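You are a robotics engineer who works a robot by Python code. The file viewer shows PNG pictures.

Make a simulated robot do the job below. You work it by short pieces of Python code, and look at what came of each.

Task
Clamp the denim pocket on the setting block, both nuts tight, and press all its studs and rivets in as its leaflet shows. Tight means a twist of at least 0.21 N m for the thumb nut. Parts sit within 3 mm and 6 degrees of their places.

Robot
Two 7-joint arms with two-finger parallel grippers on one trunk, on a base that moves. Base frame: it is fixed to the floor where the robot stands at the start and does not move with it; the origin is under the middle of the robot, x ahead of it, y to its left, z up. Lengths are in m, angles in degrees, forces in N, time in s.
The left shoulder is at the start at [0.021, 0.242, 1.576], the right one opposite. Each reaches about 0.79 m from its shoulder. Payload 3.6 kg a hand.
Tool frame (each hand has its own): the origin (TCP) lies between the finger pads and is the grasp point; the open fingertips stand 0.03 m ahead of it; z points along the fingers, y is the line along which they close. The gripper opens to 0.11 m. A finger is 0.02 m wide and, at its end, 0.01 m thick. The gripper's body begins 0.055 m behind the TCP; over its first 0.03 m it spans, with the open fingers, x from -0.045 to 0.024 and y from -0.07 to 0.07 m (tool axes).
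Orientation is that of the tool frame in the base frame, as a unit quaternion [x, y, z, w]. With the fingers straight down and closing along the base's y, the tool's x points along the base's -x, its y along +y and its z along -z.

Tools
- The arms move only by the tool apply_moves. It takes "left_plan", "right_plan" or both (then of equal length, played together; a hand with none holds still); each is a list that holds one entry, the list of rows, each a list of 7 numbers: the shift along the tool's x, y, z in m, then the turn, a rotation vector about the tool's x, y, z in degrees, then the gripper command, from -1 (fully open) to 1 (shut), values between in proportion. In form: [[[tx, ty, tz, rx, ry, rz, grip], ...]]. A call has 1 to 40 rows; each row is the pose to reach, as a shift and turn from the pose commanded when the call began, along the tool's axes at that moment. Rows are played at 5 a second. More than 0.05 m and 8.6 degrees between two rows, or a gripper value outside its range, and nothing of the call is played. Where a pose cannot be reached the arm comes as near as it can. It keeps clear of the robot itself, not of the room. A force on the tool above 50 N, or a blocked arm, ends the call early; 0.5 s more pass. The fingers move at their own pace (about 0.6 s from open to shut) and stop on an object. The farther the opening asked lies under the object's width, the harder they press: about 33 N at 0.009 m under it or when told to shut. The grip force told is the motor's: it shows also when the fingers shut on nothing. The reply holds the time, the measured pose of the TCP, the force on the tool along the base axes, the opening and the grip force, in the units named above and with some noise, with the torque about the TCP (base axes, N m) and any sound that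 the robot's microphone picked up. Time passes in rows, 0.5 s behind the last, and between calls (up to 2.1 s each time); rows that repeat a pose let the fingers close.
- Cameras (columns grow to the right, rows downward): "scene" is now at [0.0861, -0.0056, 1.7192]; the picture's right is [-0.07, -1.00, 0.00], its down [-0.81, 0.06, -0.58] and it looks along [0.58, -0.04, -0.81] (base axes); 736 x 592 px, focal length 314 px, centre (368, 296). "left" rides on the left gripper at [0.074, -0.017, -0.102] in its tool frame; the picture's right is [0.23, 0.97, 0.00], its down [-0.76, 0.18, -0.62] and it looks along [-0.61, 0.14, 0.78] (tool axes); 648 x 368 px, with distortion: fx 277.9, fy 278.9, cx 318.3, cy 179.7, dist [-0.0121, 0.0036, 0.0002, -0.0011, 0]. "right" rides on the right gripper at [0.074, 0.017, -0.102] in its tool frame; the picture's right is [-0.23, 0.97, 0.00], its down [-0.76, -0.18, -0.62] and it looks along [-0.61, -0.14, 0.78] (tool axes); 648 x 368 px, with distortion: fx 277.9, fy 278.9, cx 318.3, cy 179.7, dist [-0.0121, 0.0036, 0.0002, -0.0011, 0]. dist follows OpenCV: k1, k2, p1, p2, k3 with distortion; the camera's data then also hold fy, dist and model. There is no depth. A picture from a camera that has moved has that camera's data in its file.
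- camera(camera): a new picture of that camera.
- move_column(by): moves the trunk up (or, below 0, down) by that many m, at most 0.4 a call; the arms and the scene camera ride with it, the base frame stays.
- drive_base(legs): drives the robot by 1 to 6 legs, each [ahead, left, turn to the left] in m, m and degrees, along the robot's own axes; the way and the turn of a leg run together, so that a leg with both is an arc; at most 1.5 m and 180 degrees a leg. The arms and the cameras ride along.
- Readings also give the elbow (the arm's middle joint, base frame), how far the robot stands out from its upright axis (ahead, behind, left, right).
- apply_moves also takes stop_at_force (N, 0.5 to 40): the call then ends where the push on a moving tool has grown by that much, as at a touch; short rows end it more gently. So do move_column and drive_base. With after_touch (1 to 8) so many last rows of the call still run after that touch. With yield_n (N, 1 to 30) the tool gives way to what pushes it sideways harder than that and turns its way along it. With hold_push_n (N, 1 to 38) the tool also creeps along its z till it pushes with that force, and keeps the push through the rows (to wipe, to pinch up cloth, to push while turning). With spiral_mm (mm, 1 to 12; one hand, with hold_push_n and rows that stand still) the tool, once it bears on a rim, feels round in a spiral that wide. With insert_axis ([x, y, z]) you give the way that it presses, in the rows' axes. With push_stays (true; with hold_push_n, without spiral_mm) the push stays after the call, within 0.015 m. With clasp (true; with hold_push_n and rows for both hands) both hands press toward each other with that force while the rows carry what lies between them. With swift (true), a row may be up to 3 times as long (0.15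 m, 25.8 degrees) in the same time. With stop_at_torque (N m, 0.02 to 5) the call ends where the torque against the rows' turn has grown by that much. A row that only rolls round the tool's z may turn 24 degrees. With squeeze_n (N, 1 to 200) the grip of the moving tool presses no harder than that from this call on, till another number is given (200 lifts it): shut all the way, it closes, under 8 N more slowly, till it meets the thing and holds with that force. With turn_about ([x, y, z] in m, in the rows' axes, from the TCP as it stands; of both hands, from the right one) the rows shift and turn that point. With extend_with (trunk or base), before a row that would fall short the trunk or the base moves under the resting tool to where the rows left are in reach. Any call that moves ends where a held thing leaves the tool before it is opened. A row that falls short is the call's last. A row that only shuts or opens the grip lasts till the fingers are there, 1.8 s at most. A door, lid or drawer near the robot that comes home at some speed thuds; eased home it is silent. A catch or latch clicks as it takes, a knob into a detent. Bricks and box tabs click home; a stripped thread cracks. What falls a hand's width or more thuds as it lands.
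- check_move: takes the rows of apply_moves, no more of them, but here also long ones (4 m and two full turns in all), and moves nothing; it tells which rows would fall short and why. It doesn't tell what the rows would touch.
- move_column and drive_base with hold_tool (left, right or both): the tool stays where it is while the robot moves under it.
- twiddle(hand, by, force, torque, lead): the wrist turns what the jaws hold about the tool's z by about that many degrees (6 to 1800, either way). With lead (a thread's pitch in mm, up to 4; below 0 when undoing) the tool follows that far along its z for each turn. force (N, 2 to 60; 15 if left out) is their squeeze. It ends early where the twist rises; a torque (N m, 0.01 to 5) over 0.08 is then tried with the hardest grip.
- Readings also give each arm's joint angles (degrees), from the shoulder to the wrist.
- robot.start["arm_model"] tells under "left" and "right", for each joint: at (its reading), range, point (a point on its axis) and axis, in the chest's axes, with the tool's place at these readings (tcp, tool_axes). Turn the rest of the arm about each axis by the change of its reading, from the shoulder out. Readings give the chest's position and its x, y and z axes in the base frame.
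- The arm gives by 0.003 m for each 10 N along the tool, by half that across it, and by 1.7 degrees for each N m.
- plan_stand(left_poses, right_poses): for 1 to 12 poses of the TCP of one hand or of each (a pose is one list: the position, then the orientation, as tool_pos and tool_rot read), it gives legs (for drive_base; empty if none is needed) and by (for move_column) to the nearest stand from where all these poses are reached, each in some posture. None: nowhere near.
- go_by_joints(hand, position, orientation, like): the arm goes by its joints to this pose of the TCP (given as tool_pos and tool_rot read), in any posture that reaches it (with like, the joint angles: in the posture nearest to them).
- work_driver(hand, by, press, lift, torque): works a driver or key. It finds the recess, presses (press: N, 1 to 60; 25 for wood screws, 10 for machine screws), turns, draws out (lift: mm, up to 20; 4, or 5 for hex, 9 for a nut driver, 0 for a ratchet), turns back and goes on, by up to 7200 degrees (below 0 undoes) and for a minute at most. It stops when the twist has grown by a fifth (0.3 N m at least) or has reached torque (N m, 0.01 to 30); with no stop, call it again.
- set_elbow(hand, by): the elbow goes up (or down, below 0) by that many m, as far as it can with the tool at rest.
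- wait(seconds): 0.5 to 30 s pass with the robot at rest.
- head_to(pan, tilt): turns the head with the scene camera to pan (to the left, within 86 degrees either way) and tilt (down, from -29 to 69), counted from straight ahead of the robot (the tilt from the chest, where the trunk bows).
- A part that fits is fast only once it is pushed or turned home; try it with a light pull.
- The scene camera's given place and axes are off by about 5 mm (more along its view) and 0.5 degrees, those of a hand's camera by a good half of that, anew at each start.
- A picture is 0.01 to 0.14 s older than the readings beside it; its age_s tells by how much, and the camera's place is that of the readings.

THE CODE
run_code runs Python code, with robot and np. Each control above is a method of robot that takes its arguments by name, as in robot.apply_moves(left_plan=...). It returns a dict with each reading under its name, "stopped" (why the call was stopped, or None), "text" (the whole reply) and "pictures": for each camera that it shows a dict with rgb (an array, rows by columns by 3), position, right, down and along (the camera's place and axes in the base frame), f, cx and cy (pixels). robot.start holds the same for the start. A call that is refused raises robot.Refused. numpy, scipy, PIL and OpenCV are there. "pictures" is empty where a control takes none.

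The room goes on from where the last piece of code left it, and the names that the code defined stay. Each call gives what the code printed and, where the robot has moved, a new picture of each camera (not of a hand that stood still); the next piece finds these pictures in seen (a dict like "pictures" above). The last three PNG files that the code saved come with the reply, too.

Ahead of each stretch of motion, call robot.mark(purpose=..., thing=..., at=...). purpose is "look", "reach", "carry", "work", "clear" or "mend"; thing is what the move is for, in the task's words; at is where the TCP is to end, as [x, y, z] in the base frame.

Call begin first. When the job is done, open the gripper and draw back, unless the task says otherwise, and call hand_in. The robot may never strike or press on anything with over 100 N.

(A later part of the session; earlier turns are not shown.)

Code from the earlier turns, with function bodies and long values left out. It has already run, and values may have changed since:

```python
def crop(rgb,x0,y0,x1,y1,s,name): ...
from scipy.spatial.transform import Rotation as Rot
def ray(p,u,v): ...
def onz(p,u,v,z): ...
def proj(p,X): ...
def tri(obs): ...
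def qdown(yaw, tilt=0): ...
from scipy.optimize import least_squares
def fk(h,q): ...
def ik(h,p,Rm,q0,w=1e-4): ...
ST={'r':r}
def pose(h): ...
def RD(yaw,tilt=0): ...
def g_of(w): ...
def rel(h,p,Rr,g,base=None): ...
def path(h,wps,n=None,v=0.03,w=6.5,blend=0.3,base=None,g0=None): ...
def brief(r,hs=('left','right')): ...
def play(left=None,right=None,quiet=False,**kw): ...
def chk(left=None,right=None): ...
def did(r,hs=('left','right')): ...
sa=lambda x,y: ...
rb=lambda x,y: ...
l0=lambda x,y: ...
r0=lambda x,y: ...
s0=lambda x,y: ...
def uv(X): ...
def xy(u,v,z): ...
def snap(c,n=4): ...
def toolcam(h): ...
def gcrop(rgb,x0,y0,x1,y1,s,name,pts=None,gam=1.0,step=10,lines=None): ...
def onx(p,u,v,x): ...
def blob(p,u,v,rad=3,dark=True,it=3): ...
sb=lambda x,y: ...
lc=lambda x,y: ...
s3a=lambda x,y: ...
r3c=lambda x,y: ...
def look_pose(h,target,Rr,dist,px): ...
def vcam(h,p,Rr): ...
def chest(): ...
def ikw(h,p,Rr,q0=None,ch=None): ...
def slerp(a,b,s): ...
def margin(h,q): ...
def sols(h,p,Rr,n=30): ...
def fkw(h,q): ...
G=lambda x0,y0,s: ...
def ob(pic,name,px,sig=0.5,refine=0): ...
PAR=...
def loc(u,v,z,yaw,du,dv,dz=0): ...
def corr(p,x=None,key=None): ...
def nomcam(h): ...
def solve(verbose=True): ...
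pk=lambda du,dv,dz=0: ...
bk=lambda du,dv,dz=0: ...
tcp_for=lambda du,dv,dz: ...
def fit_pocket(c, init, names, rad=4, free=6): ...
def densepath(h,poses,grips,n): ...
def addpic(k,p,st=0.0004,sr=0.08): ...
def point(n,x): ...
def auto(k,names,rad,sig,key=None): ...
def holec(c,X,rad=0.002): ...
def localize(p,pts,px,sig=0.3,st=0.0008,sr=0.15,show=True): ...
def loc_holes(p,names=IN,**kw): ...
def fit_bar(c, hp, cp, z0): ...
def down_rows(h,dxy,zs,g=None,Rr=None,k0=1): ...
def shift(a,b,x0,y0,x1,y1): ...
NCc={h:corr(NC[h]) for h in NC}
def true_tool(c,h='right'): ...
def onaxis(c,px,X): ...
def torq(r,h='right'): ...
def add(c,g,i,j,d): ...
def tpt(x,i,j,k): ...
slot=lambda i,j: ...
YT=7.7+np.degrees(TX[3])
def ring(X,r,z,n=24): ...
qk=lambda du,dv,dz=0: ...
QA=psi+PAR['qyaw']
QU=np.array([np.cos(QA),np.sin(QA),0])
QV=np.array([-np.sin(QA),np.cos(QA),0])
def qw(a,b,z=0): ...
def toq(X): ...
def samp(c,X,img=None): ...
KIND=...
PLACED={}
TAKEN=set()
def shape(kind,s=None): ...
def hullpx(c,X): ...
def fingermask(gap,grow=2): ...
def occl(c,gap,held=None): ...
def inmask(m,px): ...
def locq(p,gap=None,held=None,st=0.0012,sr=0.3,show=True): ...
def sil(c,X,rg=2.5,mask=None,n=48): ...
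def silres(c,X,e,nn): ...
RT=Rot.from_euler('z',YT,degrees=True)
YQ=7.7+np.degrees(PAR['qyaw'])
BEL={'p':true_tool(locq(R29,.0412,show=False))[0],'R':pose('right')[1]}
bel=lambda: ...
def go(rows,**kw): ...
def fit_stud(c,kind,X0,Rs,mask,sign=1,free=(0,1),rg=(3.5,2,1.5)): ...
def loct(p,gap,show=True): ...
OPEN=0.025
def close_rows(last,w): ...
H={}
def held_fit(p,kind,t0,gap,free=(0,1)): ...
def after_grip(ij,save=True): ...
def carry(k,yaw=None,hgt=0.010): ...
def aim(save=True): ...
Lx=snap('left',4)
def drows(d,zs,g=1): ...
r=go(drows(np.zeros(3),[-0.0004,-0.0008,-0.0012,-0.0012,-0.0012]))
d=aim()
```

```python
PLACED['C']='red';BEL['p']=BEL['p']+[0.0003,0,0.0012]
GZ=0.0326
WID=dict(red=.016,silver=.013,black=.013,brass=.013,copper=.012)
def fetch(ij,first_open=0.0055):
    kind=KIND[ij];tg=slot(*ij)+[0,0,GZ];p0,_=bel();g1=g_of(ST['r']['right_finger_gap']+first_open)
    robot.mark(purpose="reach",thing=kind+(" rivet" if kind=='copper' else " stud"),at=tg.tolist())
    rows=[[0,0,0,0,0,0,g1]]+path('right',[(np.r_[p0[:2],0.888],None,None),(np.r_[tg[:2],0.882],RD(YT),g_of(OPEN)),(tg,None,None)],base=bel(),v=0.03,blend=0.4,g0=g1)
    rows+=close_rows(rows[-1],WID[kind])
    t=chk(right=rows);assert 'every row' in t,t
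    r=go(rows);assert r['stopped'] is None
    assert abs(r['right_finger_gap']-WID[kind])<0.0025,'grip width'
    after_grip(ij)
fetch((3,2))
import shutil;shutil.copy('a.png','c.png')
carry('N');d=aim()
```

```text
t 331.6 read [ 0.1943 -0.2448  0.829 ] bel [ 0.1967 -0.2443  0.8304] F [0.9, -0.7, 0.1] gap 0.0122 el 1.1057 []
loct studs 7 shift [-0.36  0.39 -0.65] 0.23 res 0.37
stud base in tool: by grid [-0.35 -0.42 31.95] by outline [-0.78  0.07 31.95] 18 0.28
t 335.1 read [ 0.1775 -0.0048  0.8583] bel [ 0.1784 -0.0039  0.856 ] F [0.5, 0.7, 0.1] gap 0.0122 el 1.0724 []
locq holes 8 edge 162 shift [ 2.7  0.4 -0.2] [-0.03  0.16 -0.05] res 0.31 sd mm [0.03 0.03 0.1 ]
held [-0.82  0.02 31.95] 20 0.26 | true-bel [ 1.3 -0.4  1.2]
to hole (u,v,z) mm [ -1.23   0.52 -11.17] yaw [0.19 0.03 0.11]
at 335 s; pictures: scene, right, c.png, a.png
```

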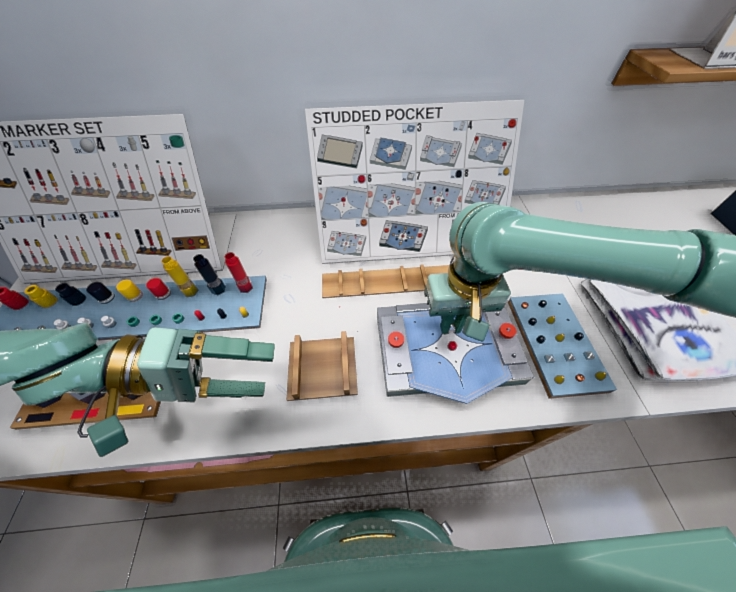

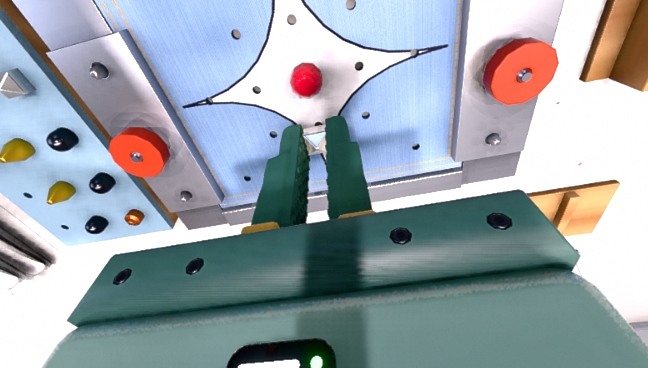

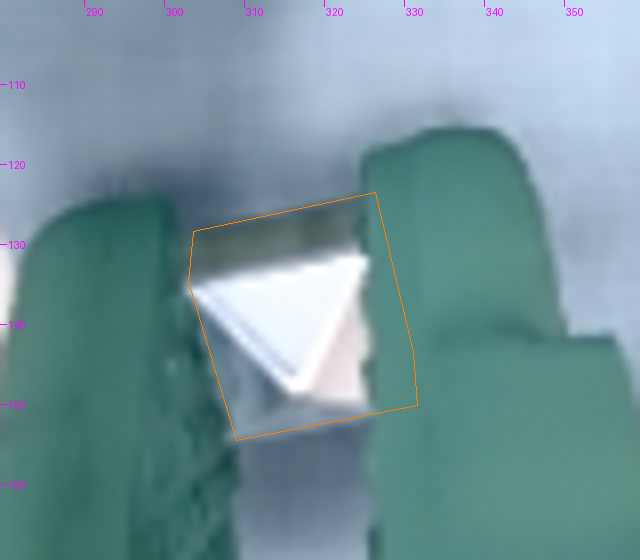

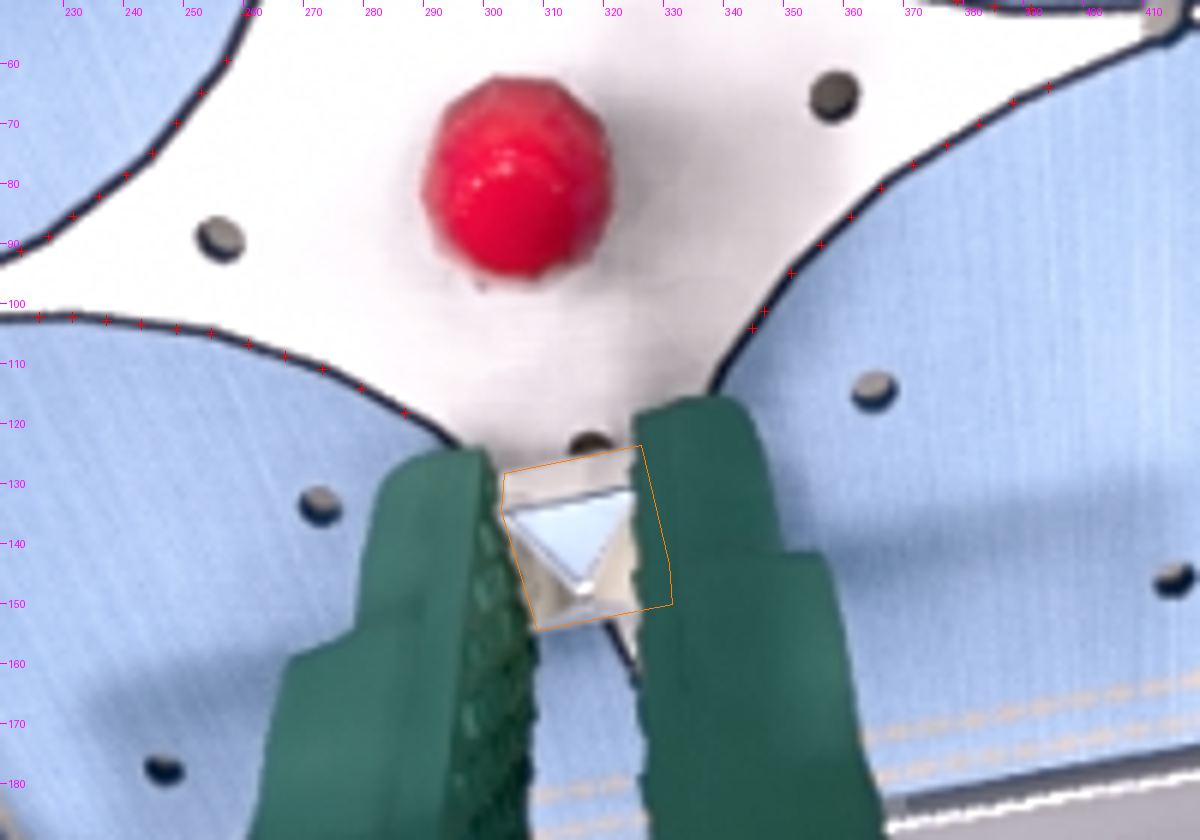

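```python
LOG=[]
def press(d):
    h=-d[2];zs=[z for z in (h-0.0085,h-0.006,h-0.0045,h-0.003,h-0.002,h-0.001,h,h+0.001,h+0.002,h+0.003,h+0.004) if z>0]
    robot.mark(purpose="work",thing=H['kind']+(" rivet" if H['kind']=='copper' else " stud"),at=(bel()[0]+d).tolist())
    r=go(drows(d,zs),stop_at_force=6)
    snapped='snap' in r['text']
    d2=aim()
    LOG.append((H['k'],H['kind'],snapped,(d2*1000).round(2)))
    ok=snapped and d2[2]>-0.001 and np.linalg.norm(d2[:2])<0.0012
    if ok:
        PLACED[H['k']]=H['kind']
        F=np.array(r['right_contact_force']);BEL['p']=BEL['p']-F*[0.00015,0.00015,0.0003]*0.7
    print('SEATED' if ok else 'NOT SEATED',H['k'])
    return ok
ok=press(d)
```

```text
t 337.7 read [ 0.1764 -0.0029  0.8456] bel [ 0.1764 -0.0029  0.8456] F [2.4, -0.6, 2.2] gap 0.0122 el 1.0664 ['heard: snap', "stopped in row 11 (right hand): the force on the tool changed by as much as was asked; the commanded pose now lies on the row's line, as far along as the tool got"]
locq holes 7 edge 166 shift [ 1.9 -0.5 -0.5] [-0.04  0.1  -0.1 ] res 0.43 sd mm [0.05 0.03 0.09]
held [-0.76  0.05 31.95] 21 0.27 | true-bel [ 2.3 -0.6 -0.2]
to hole (u,v,z) mm [-0.22 -0.19  0.61] yaw [ 0.14 -0.01  0.06]
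SEATED N
at 338 s; pictures: scene, right, a.png
```

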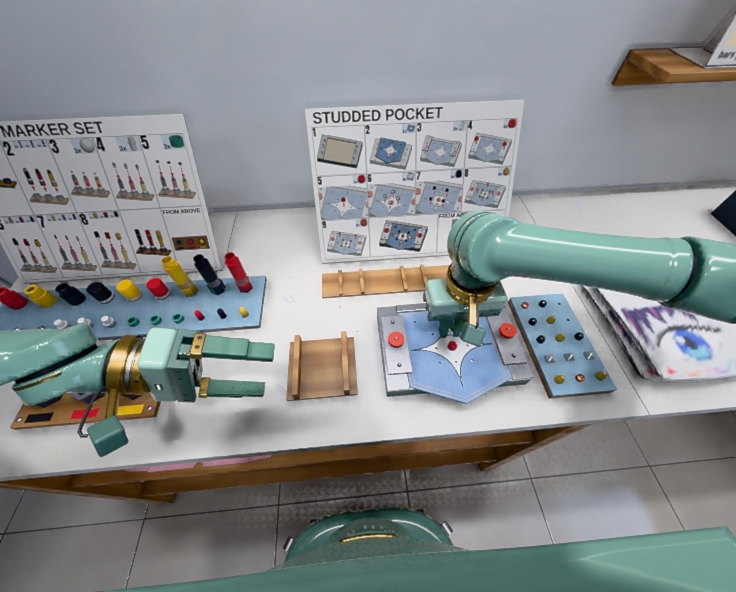

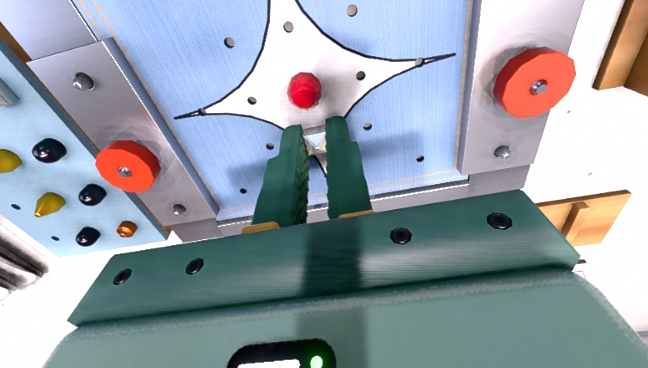

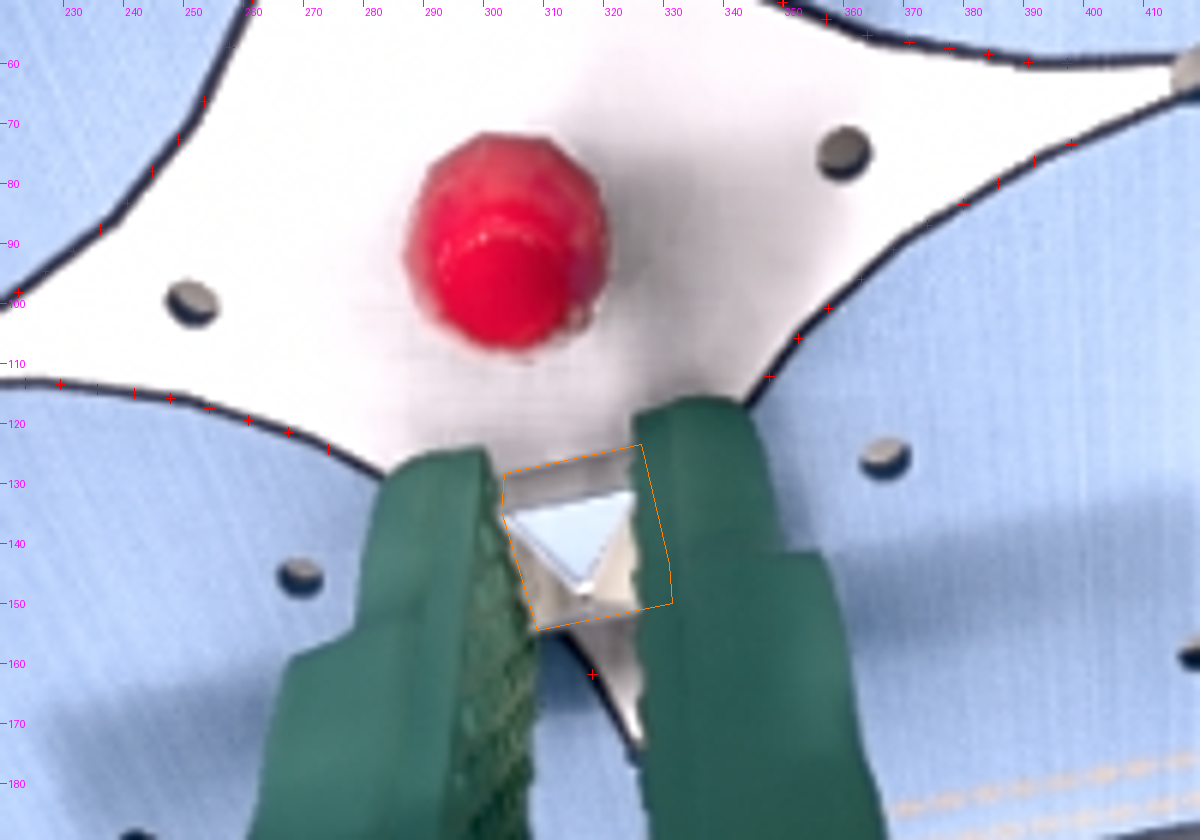

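```python
def loct(p,gap,show=True):
    n=NCc['right'];c=dict(p);pb,Rb_=bel();c['position']=pb+Rb_.apply(n['position'])
    for k in('right','down','along'):c[k]=Rb_.apply(n[k])
    m=fingermask(gap);x=np.zeros(4);A=np.array([c['right'],c['down'],c['along']]).T
    def mk(x):
        q=dict(c);Z=Rot.from_euler('z',x[3]);q['position']=pb+x[:3]+Z.apply(c['position']-pb);q['right'],q['down'],q['along']=(Z.as_matrix()@A).T;return q
    for rg in(4,2.5,1.5):
        q=mk(x);D_=[];hp=[];hx=[]
        for ij,kind in KIND.items():
            if ij in TAKEN:
                X=slot(*ij)
                if np.linalg.norm((X-pb)[:2])>0.015 and (X-q['position'])@q['along']>0.05 and not inmask(m,proj(q,ring(X,0.004,0,8))).any():
                    h=holec(q,X)
                    if h is not None:hp.append(X);hx.append(h[0])
                continue
            X=RT.apply(shape(kind))+slot(*ij)
            if ((X-q['position'])@q['along']).min()<0.05 or inmask(m,hullpx(q,X)).mean()>0.3:continue
            D_.append((X,*sil(q,X,rg,m,32)))
        def f(y):
            q=mk(y);o=[silres(q,X,e,nn) for X,e,nn in D_]+[y[:2]/0.002,[y[2]/0.0007,y[3]/0.005]]
            if hp:o.append(((np.atleast_2d(proj(q,hp))-hx)/0.4).ravel())
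            return np.concatenate(o)
        s=least_squares(f,x,x_scale=1e-3,loss='cauchy',f_scale=1.0);x=s.x
    if show:print('loct studs',len(D_),'holes',len(hp),'shift',(x[:3]*1000).round(2),np.degrees(x[3]).round(2),'res',np.sqrt((s.fun**2).mean()).round(2))
    return mk(x)
def after_grip(ij,save=True):
    kind=KIND[ij];gap=ST['r']['right_finger_gap'];TAKEN.add(ij)
    p=snap('right',3);c=loct(p,gap);pt,Rt=true_tool(c);BEL['p']=pt
    t0=Rt.inv().apply(slot(*ij)-pt)-[0,0,0.0006]
    t,n,res,h,e=held_fit(p,kind,t0*[1,0,1],gap)
    print('stud base in tool: by grid',(t0*1000).round(2),'by outline',(t*1000).round(2),n,round(res,2))
    t[1]*=0.5;H.update(kind=kind,t=t,ij=ij)
    if save:gcrop(p['rgb'],280,100,360,170,6,'c.png',gam=0.8,lines=[np.r_[h,h[:1]]])
def cycle(ij,k,first_open=0.005):
    print('==',KIND[ij],ij,'->',k)
    fetch(ij,first_open);carry(k);d=aim()
    if np.linalg.norm(d[:2])>0.003 or H['c']['sd'][:2].max()>0.00035 or abs(H['t2'][0]-H['t'][0])>0.0007:
        print('check before pressing');H['d']=d;return False
    return press(d)
ok=cycle((1,0),'W')
```

```text
== silver (1, 0) -> W
t 342.1 read [ 0.1186 -0.1735  0.8305] bel [ 0.1202 -0.1727  0.8304] F [-0.7, 0.4, 1.5] gap 0.0122 el 1.1124 []
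loct studs 5 holes 0 shift [-0.15 -0.19  0.72] -0.07 res 0.36
stud base in tool: by grid [-0.15  0.17 32.72] by outline [-0.46  0.06 32.72] 17 0.2
t 345.1 read [0.1475 0.0242 0.8576] bel [0.1506 0.024  0.8568] F [-0.2, -0.7, -0.2] gap 0.0122 el 1.0703 []
locq holes 6 edge 154 shift [-0.1 -1.5 -0.5] [-0.03  0.07 -0.02] res 0.36 sd mm [0.11 0.08 0.25]
held [-0.37  0.09 32.72] 19 0.24 | true-bel [-1.3 -0.  -0.1]
to hole (u,v,z) mm [ 1.5  -0.12 -9.94] yaw [-0.01  0.22 -0.13]
t 347.6 read [0.1485 0.0245 0.8474] bel [0.1485 0.0245 0.8474] F [-1.4, -1.1, 1.8] gap 0.0122 el 1.0617 ['heard: snap', "stopped in row 10 (right hand): the force on the tool changed by as much as was asked; the commanded pose now lies on the row's line, as far along as the tool got"]
locq holes 5 edge 150 shift [-0.1 -1.   0.5] [ 0.09  0.08 -0.01] res 0.39 sd mm [0.12 0.09 0.24]
held [-0.45  0.09 32.72] 21 0.42 | true-bel [ 2.   0.  -0.3]
to hole (u,v,z) mm [ 0.15 -0.3  -0.23] yaw [ 0.    0.15 -0.02]
SEATED W
at 348 s; pictures: scene, right, c.png, a.png
```

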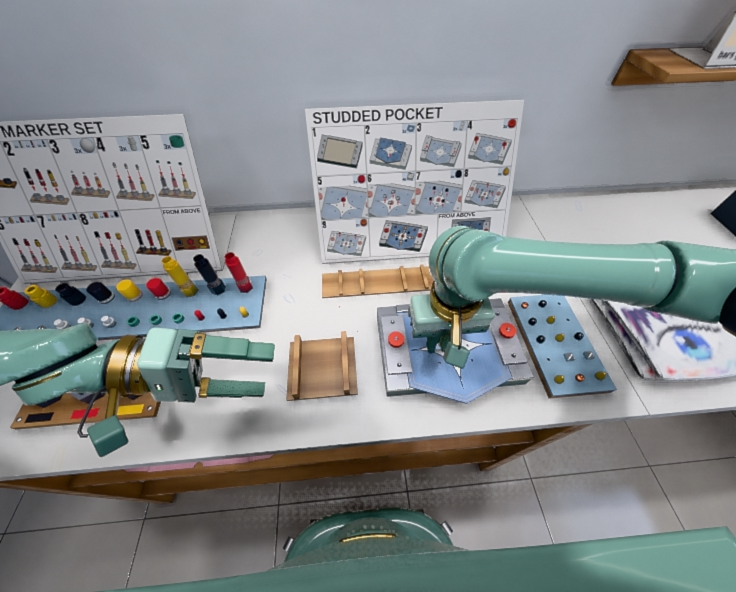

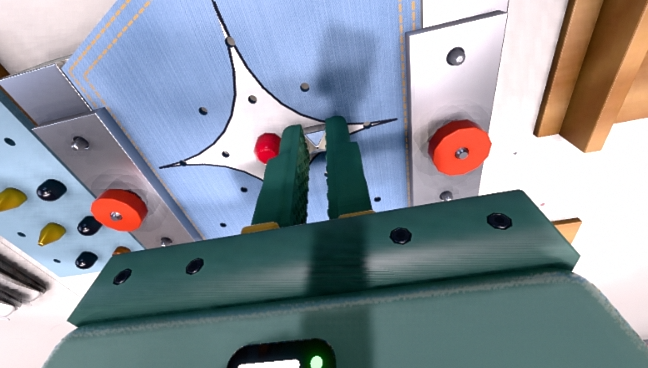

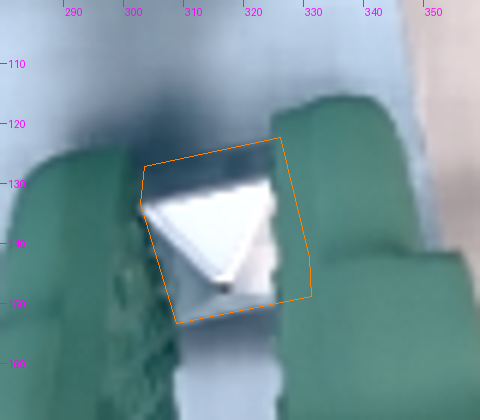

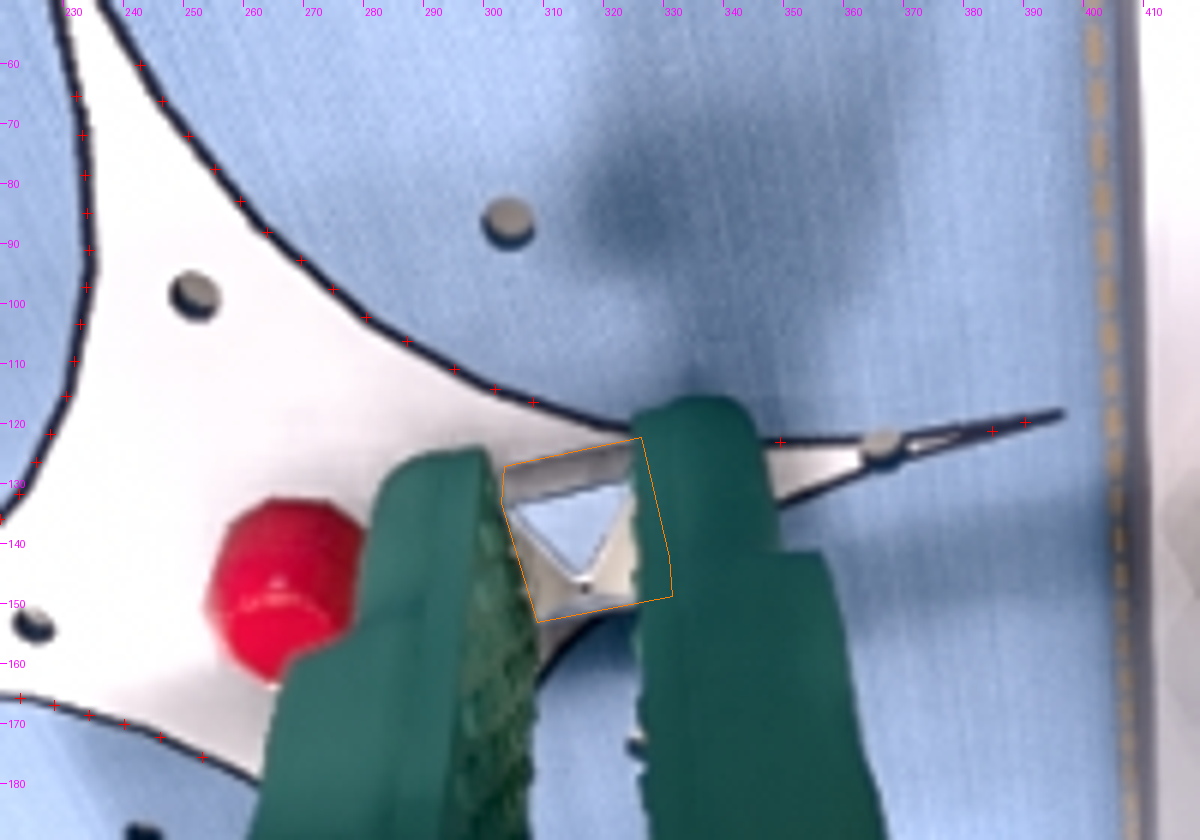

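```python
ok=cycle((1,1),'E') and cycle((1,2),'S')
```

```text
== silver (1, 1) -> E
t 352.4 read [ 0.1181 -0.2093  0.8306] bel [ 0.1205 -0.2088  0.8304] F [0.5, 2.4, 0.0] gap 0.0122 el 1.1186 ['heard: pop']
loct studs 4 holes 0 shift [-0.04 -0.8   0.2 ] 0.14 res 0.33
stud base in tool: by grid [-0.17  0.81 32.19] by outline [ 0.29  0.06 32.19] 19 0.33
t 355.3 read [ 0.1498 -0.0323  0.8561] bel [ 0.1516 -0.032   0.8563] F [0.2, 0.3, 0.1] gap 0.0122 el 1.0768 []
locq holes 5 edge 135 shift [0.5 0.5 1.3] [-0.23  0.05 -0.18] res 0.55 sd mm [0.09 0.05 0.27]
held [ 0.41  0.12 32.19] 20 0.68 | true-bel [0.2 0.1 0.7]
to hole (u,v,z) mm [  0.05   0.2  -10.71] yaw [-0.12  0.12 -0.51]
t 357.8 read [ 0.1498 -0.031   0.8466] bel [ 0.1498 -0.031   0.8466] F [-0.7, -1.2, 0.9] gap 0.0122 el 1.0675 ['heard: snap', "stopped in row 10 (right hand): the force on the tool changed by as much as was asked; the commanded pose now lies on the row's line, as far along as the tool got"]
locq holes 3 edge 127 shift [0.8 0.3 0.8] [-0.15 -0.04 -0.15] res 0.52 sd mm [0.11 0.07 0.26]
held [ 0.25  0.11 32.19] 20 0.31 | true-bel [ 1.9 -0.3 -0.3]
to hole (u,v,z) mm [-0.01 -0.15  0.03] yaw [-0.11  0.1  -0.54]
SEATED E
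== silver (1, 2) -> S
t 362.3 read [ 0.1202 -0.2442  0.83  ] bel [ 0.1207 -0.2449  0.8304] F [-0.1, 0.2, -0.5] gap 0.0122 el 1.13 ['heard: snap']
loct studs 5 holes 0 shift [ 1.35  0.57 -0.65] 0.15 res 0.37
stud base in tool: by grid [ 1.37 -0.37 31.36] by outline [ 1.06  0.05 31.36] 19 0.14
t 365.8 read [ 0.1218 -0.0032  0.8553] bel [ 0.1242 -0.0041  0.8555] F [0.0, -0.1, -0.2] gap 0.0122 el 1.067 []
locq holes 2 edge 70 shift [ 0.8  0.  -0.7] [ 0.18 -0.1  -0.08] res 0.41 sd mm [0.18 0.05 0.31]
held [ 0.99  0.05 31.36] 16 0.2 | true-bel [-0.6 -0.3 -0.2]
to hole (u,v,z) mm [ 0.41  0.03 -9.82] yaw [ 0.05 -0.25  0.36]
t 368.3 read [ 0.1224 -0.0041  0.8452] bel [ 0.1224 -0.0041  0.8452] F [3.0, 0.1, 2.7] gap 0.0122 el 1.0622 ['heard: snap', "stopped in row 10 (right hand): the force on the tool changed by as much as was asked; the commanded pose now lies on the row's line, as far along as the tool got"]
locq holes 2 edge 62 shift [ 0.1  0.3 -0.4] [ 0.1  -0.07 -0.13] res 0.47 sd mm [0.2  0.06 0.29]
held [ 1.04 -0.04 31.36] 21 0.18 | true-bel [1.3 0.2 0.6]
to hole (u,v,z) mm [ 0.32 -0.14 -0.31] yaw [ 0.08 -0.17  0.29]
SEATED S
at 368 s; pictures: scene, right, c.png, a.png
```

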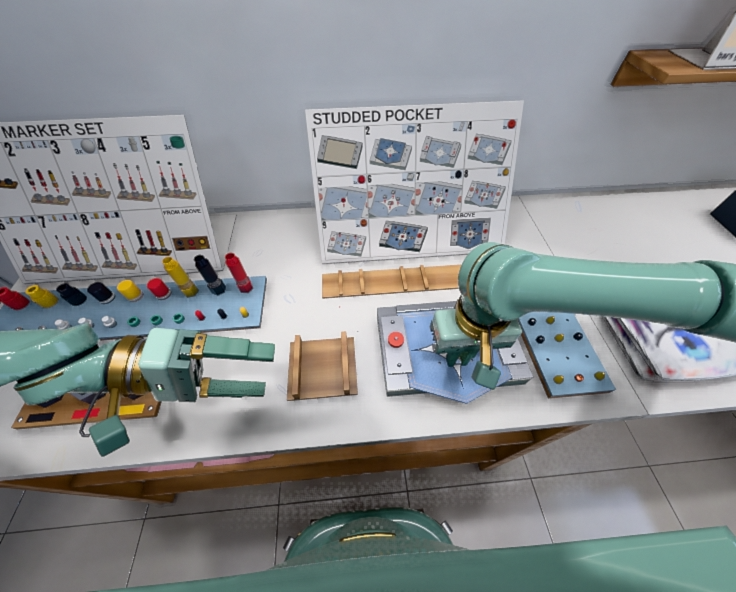

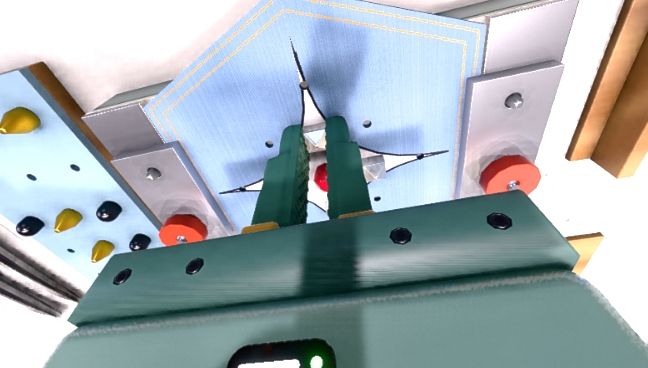

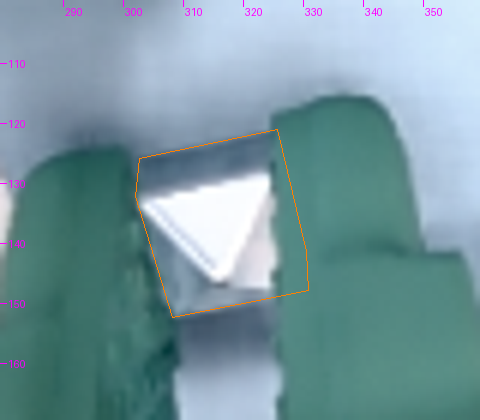

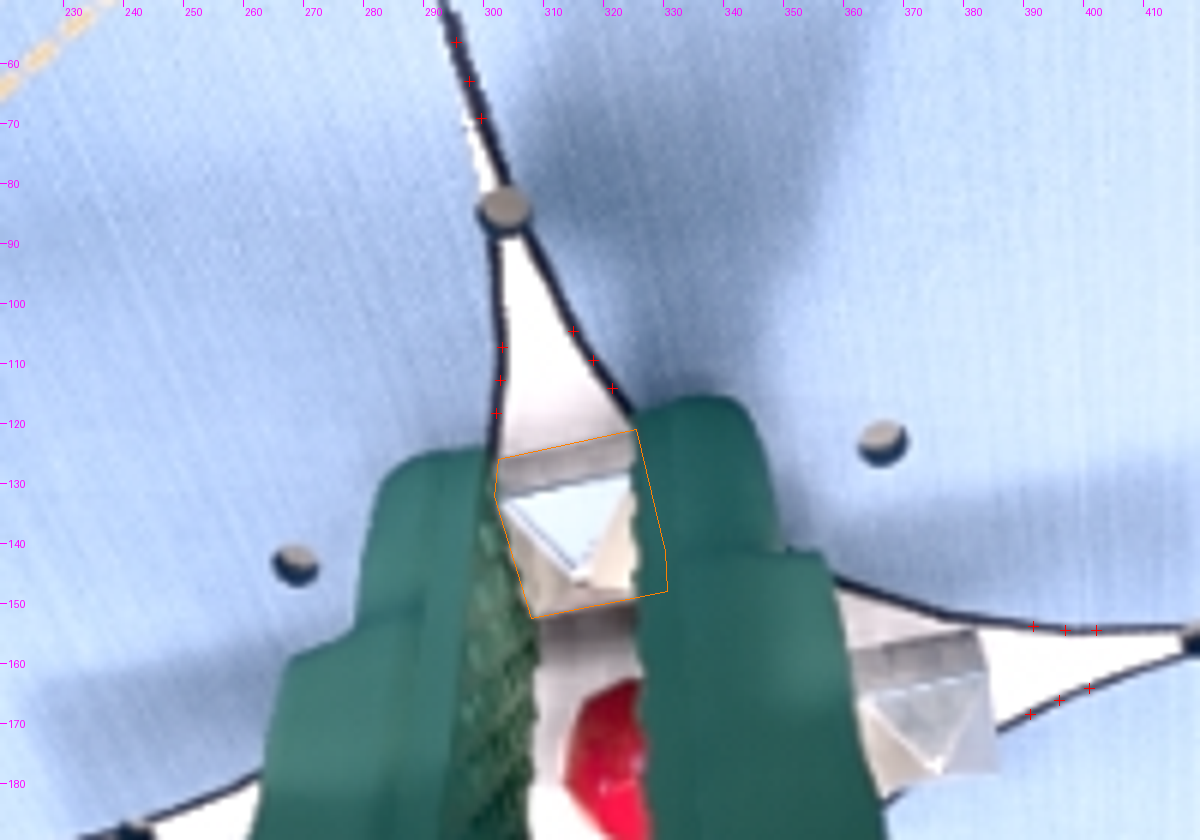

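```python
Lx=snap('left',8);cl=corr(Lx,key='L10');RQ=Rot.from_euler('z',QA)
def outlines(c,ks=None):return [np.r_[h,h[:1]] for h in[hullpx(c,RQ.apply(shape(PLACED[k]))+point('q.'+k,PAR)) for k in (ks or PLACED)]]
gcrop(Lx['rgb'],280,40,340,115,14,'a.png',gam=0.8,lines=outlines(cl))
c=H['c'];gcrop(c['rgb'],290,140,400,225,11,'b.png',gam=0.8,lines=outlines(c))
```

```text
at 368 s; pictures: a.png, b.png
```

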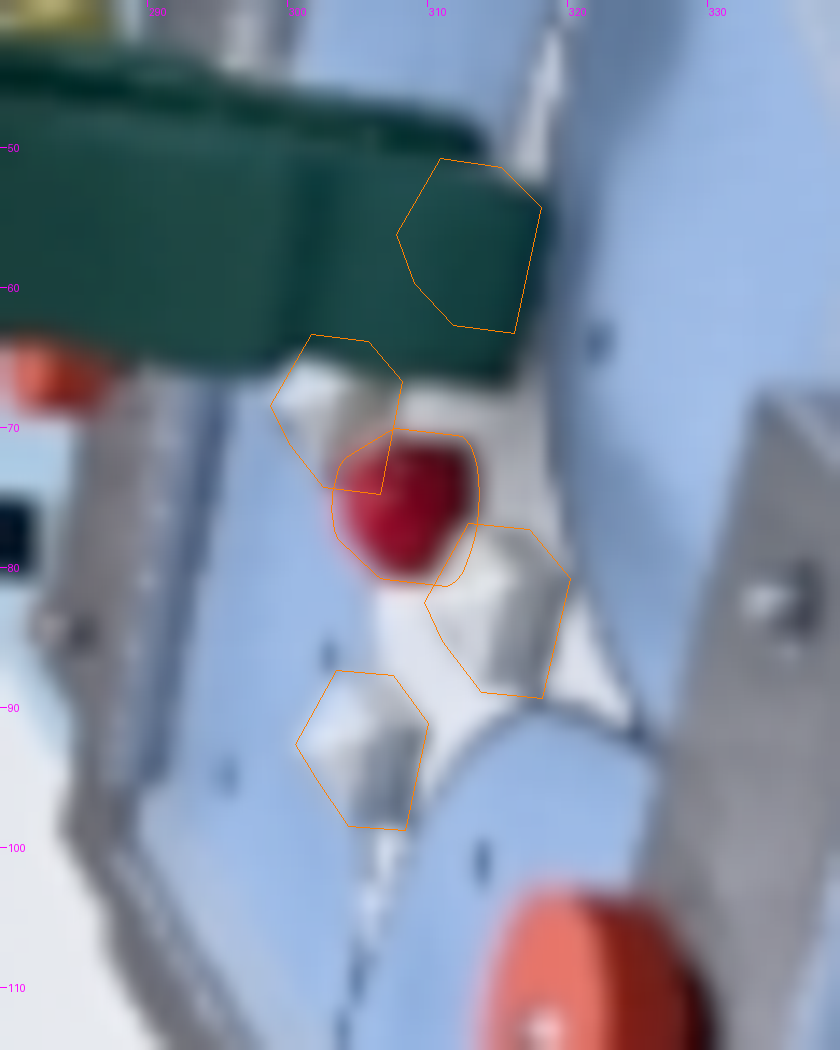

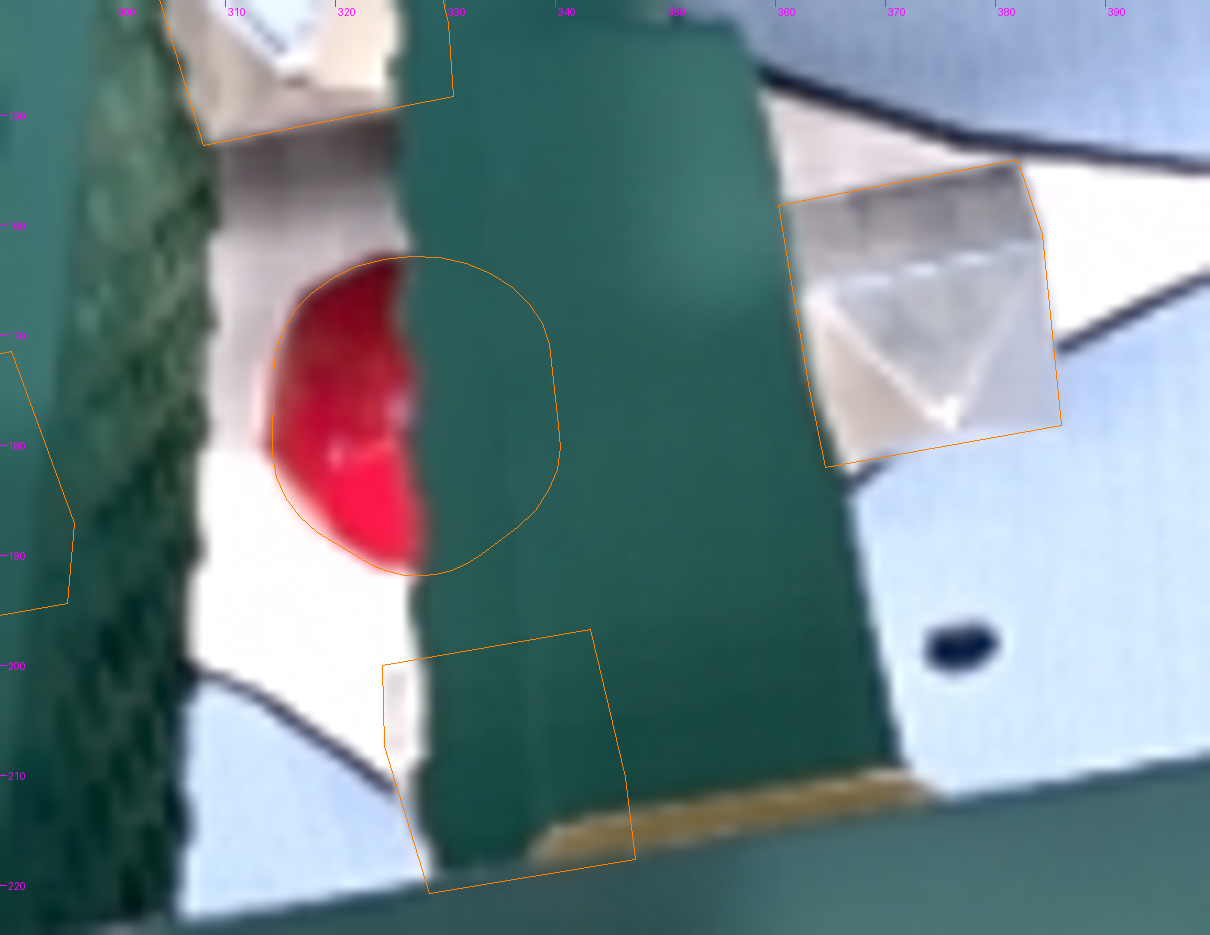

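```python
g=G(220,50,6)
for q in((490,450),(420,452),(378,480),(362,560),(355,628),(290,655),(262,800),(635,410),(735,398),(762,440),(780,545),(825,555),(850,700)):
    print(q,(onx(NCc['right'],*g(*q),0.0097)*1000).round(1))
```

```text
(490, 450) [ 9.7 -6.5 28.9]
(420, 452) [  9.7 -13.2  31.5]
(378, 480) [  9.7 -16.8  27.7]
(362, 560) [  9.7 -16.7  14. ]
(355, 628) [  9.7 -16.1   3.6]
(290, 655) [  9.7 -21.1   1.5]
(262, 800) [  9.7 -20.5 -16.3]
(635, 410) [ 9.7  6.7 30.7]
(735, 398) [ 9.7 15.6 28.9]
(762, 440) [ 9.7 17.3 20.3]
(780, 545) [ 9.7 17.3  3.3]
(825, 555) [ 9.7 20.4  0.7]
(850, 700) [  9.7  20.1 -17.3]
at 368 s; pictures: none, as the robot has not moved
```

```python
p0,_=bel();Cq=point('q.C',PAR);g1=g_of(0.019);g2=g_of(0.046)
robot.mark(purpose="mend",thing="silver studs beside the red stud",at=(Cq+[0,0,0.0427]).tolist())
rows=[[0,0,0,0,0,0,g1]]*2+path('right',[(np.r_[p0[:2],0.866],None,None),(np.r_[Cq[:2],0.865],RD(YQ),g2),(np.r_[Cq[:2],0.8615],None,None)],base=bel(),v=0.015,blend=0.25,g0=g1)
r=go(rows)
p=snap('right',4);c=locq(p);pt,Rt=true_tool(c);BEL['p']=pt;print(toq(pt))
gcrop(p['rgb'],230,60,410,215,6.5,'a.png',gam=0.8,lines=outlines(c))
for k in('C','S','N'):
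    X,n,res,h,e=fit_stud(c,PLACED[k],point('q.'+k,PAR),RQ,fingermask(r['right_finger_gap']),1,(0,1));print(k,(toq(X)*1000).round(2),n,round(res,2))
```

```text
t 370.7 read [ 0.1505 -0.004   0.8636] bel [ 0.1512 -0.004   0.8615] F [0.9, 0.1, -0.2] gap 0.0459 el 1.0719 []
locq holes 2 edge 136 shift [ 0.5 -0.1  0.8] [ 0.07 -0.03 -0.13] res 0.3 sd mm [0.08 0.04 0.19]
[ 0.0007 -0.0003  0.0489]
C [-0.28 -0.02  0.  ] 62 0.41
S [-28.05  -0.06   0.  ] 59 0.51
N [27.84  0.07  0.  ] 57 0.53
at 371 s; pictures: scene, right, a.png
```

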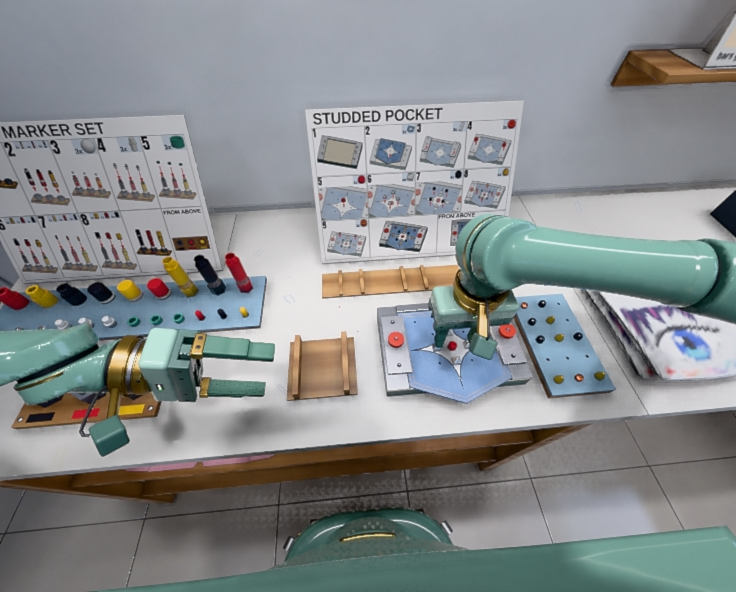

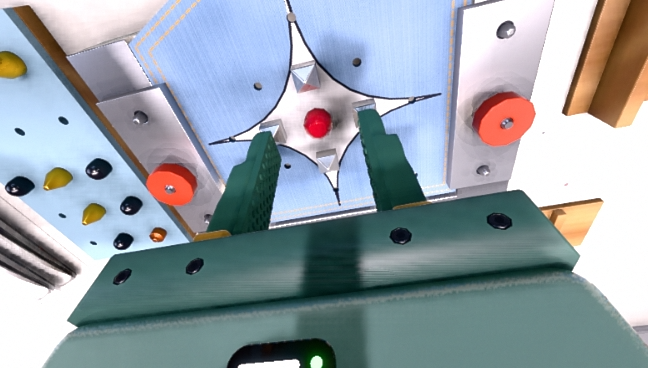

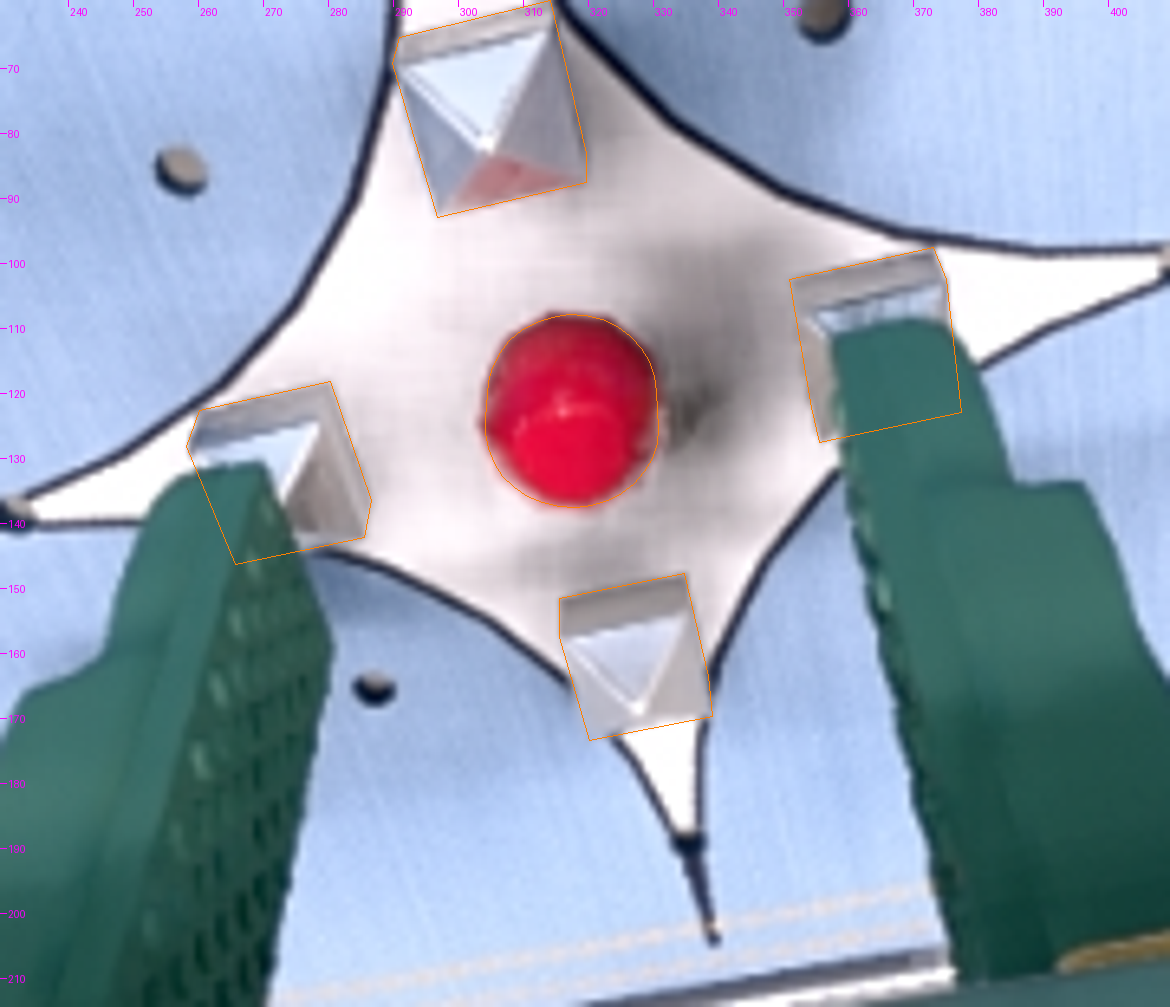

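```python
d=Cq-bel()[0]
r=go(drows(d,[0.002,0.004,0.005,0.006,0.007,0.008,0.009,0.010,0.011],g2),stop_at_force=11)
c=locq(snap('right',3));pt,Rt=true_tool(c);BEL['p']=pt;print('pressed at',toq(pt))
robot.mark(purpose="mend",thing="red stud",at=(Cq+[0,0,0.042]).tolist())
p0,R0=bel();gc=g_of(0.001)
up=lambda z,g:rel('right',np.r_[Cq[:2],p0[2]+z],R0,g,base=(p0,R0))
r=go([up(0.003,g2),up(0.005,g2),up(0.005,gc)])
r=go(drows(np.zeros(3),[0.002,0.0035,0.0045,0.0055,0.0065,0.0075,0.0085,0.0095],gc),stop_at_force=8)
p=snap('right',3);c=locq(p);pt,Rt=true_tool(c);BEL['p']=pt;print('pressed at',toq(pt))
gcrop(p['rgb'],230,60,410,215,6.5,'a.png',gam=0.8,lines=outlines(c))
```

```text
t 373.1 read [ 0.1494 -0.0049  0.8573] bel [ 0.1494 -0.0049  0.8573] F [0.9, -0.7, 1.7] gap 0.0459 el 1.0712 ["stopped in row 9 (right hand): the force on the tool changed by as much as was asked; the commanded pose now lies on the row's line, as far along as the tool got"]
locq holes 2 edge 135 shift [0.5 0.7 1. ] [ 0.05 -0.06 -0.05] res 0.38 sd mm [0.08 0.04 0.19]
pressed at [ 0.0006 -0.0002  0.0429]
t 374.6 read [ 0.1479 -0.0029  0.8615] bel [ 0.1512 -0.004   0.862 ] F [0.0, 0.1, 0.1] gap 0.0 el 1.0726 []
t 376.8 read [ 0.1488 -0.004   0.8563] bel [ 0.1488 -0.004   0.8563] F [0.8, -0.1, 1.2] gap 0.0 el 1.0742 ["stopped in row 8 (right hand): the force on the tool changed by as much as was asked; the commanded pose now lies on the row's line, as far along as the tool got"]
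locq holes 4 edge 113 shift [2.1 1.3 0.7] [-0.05  0.02 -0.17] res 0.41 sd mm [0.08 0.04 0.19]
pressed at [-0.0007  0.0005  0.0419]
at 377 s; pictures: scene, right, a.png
```

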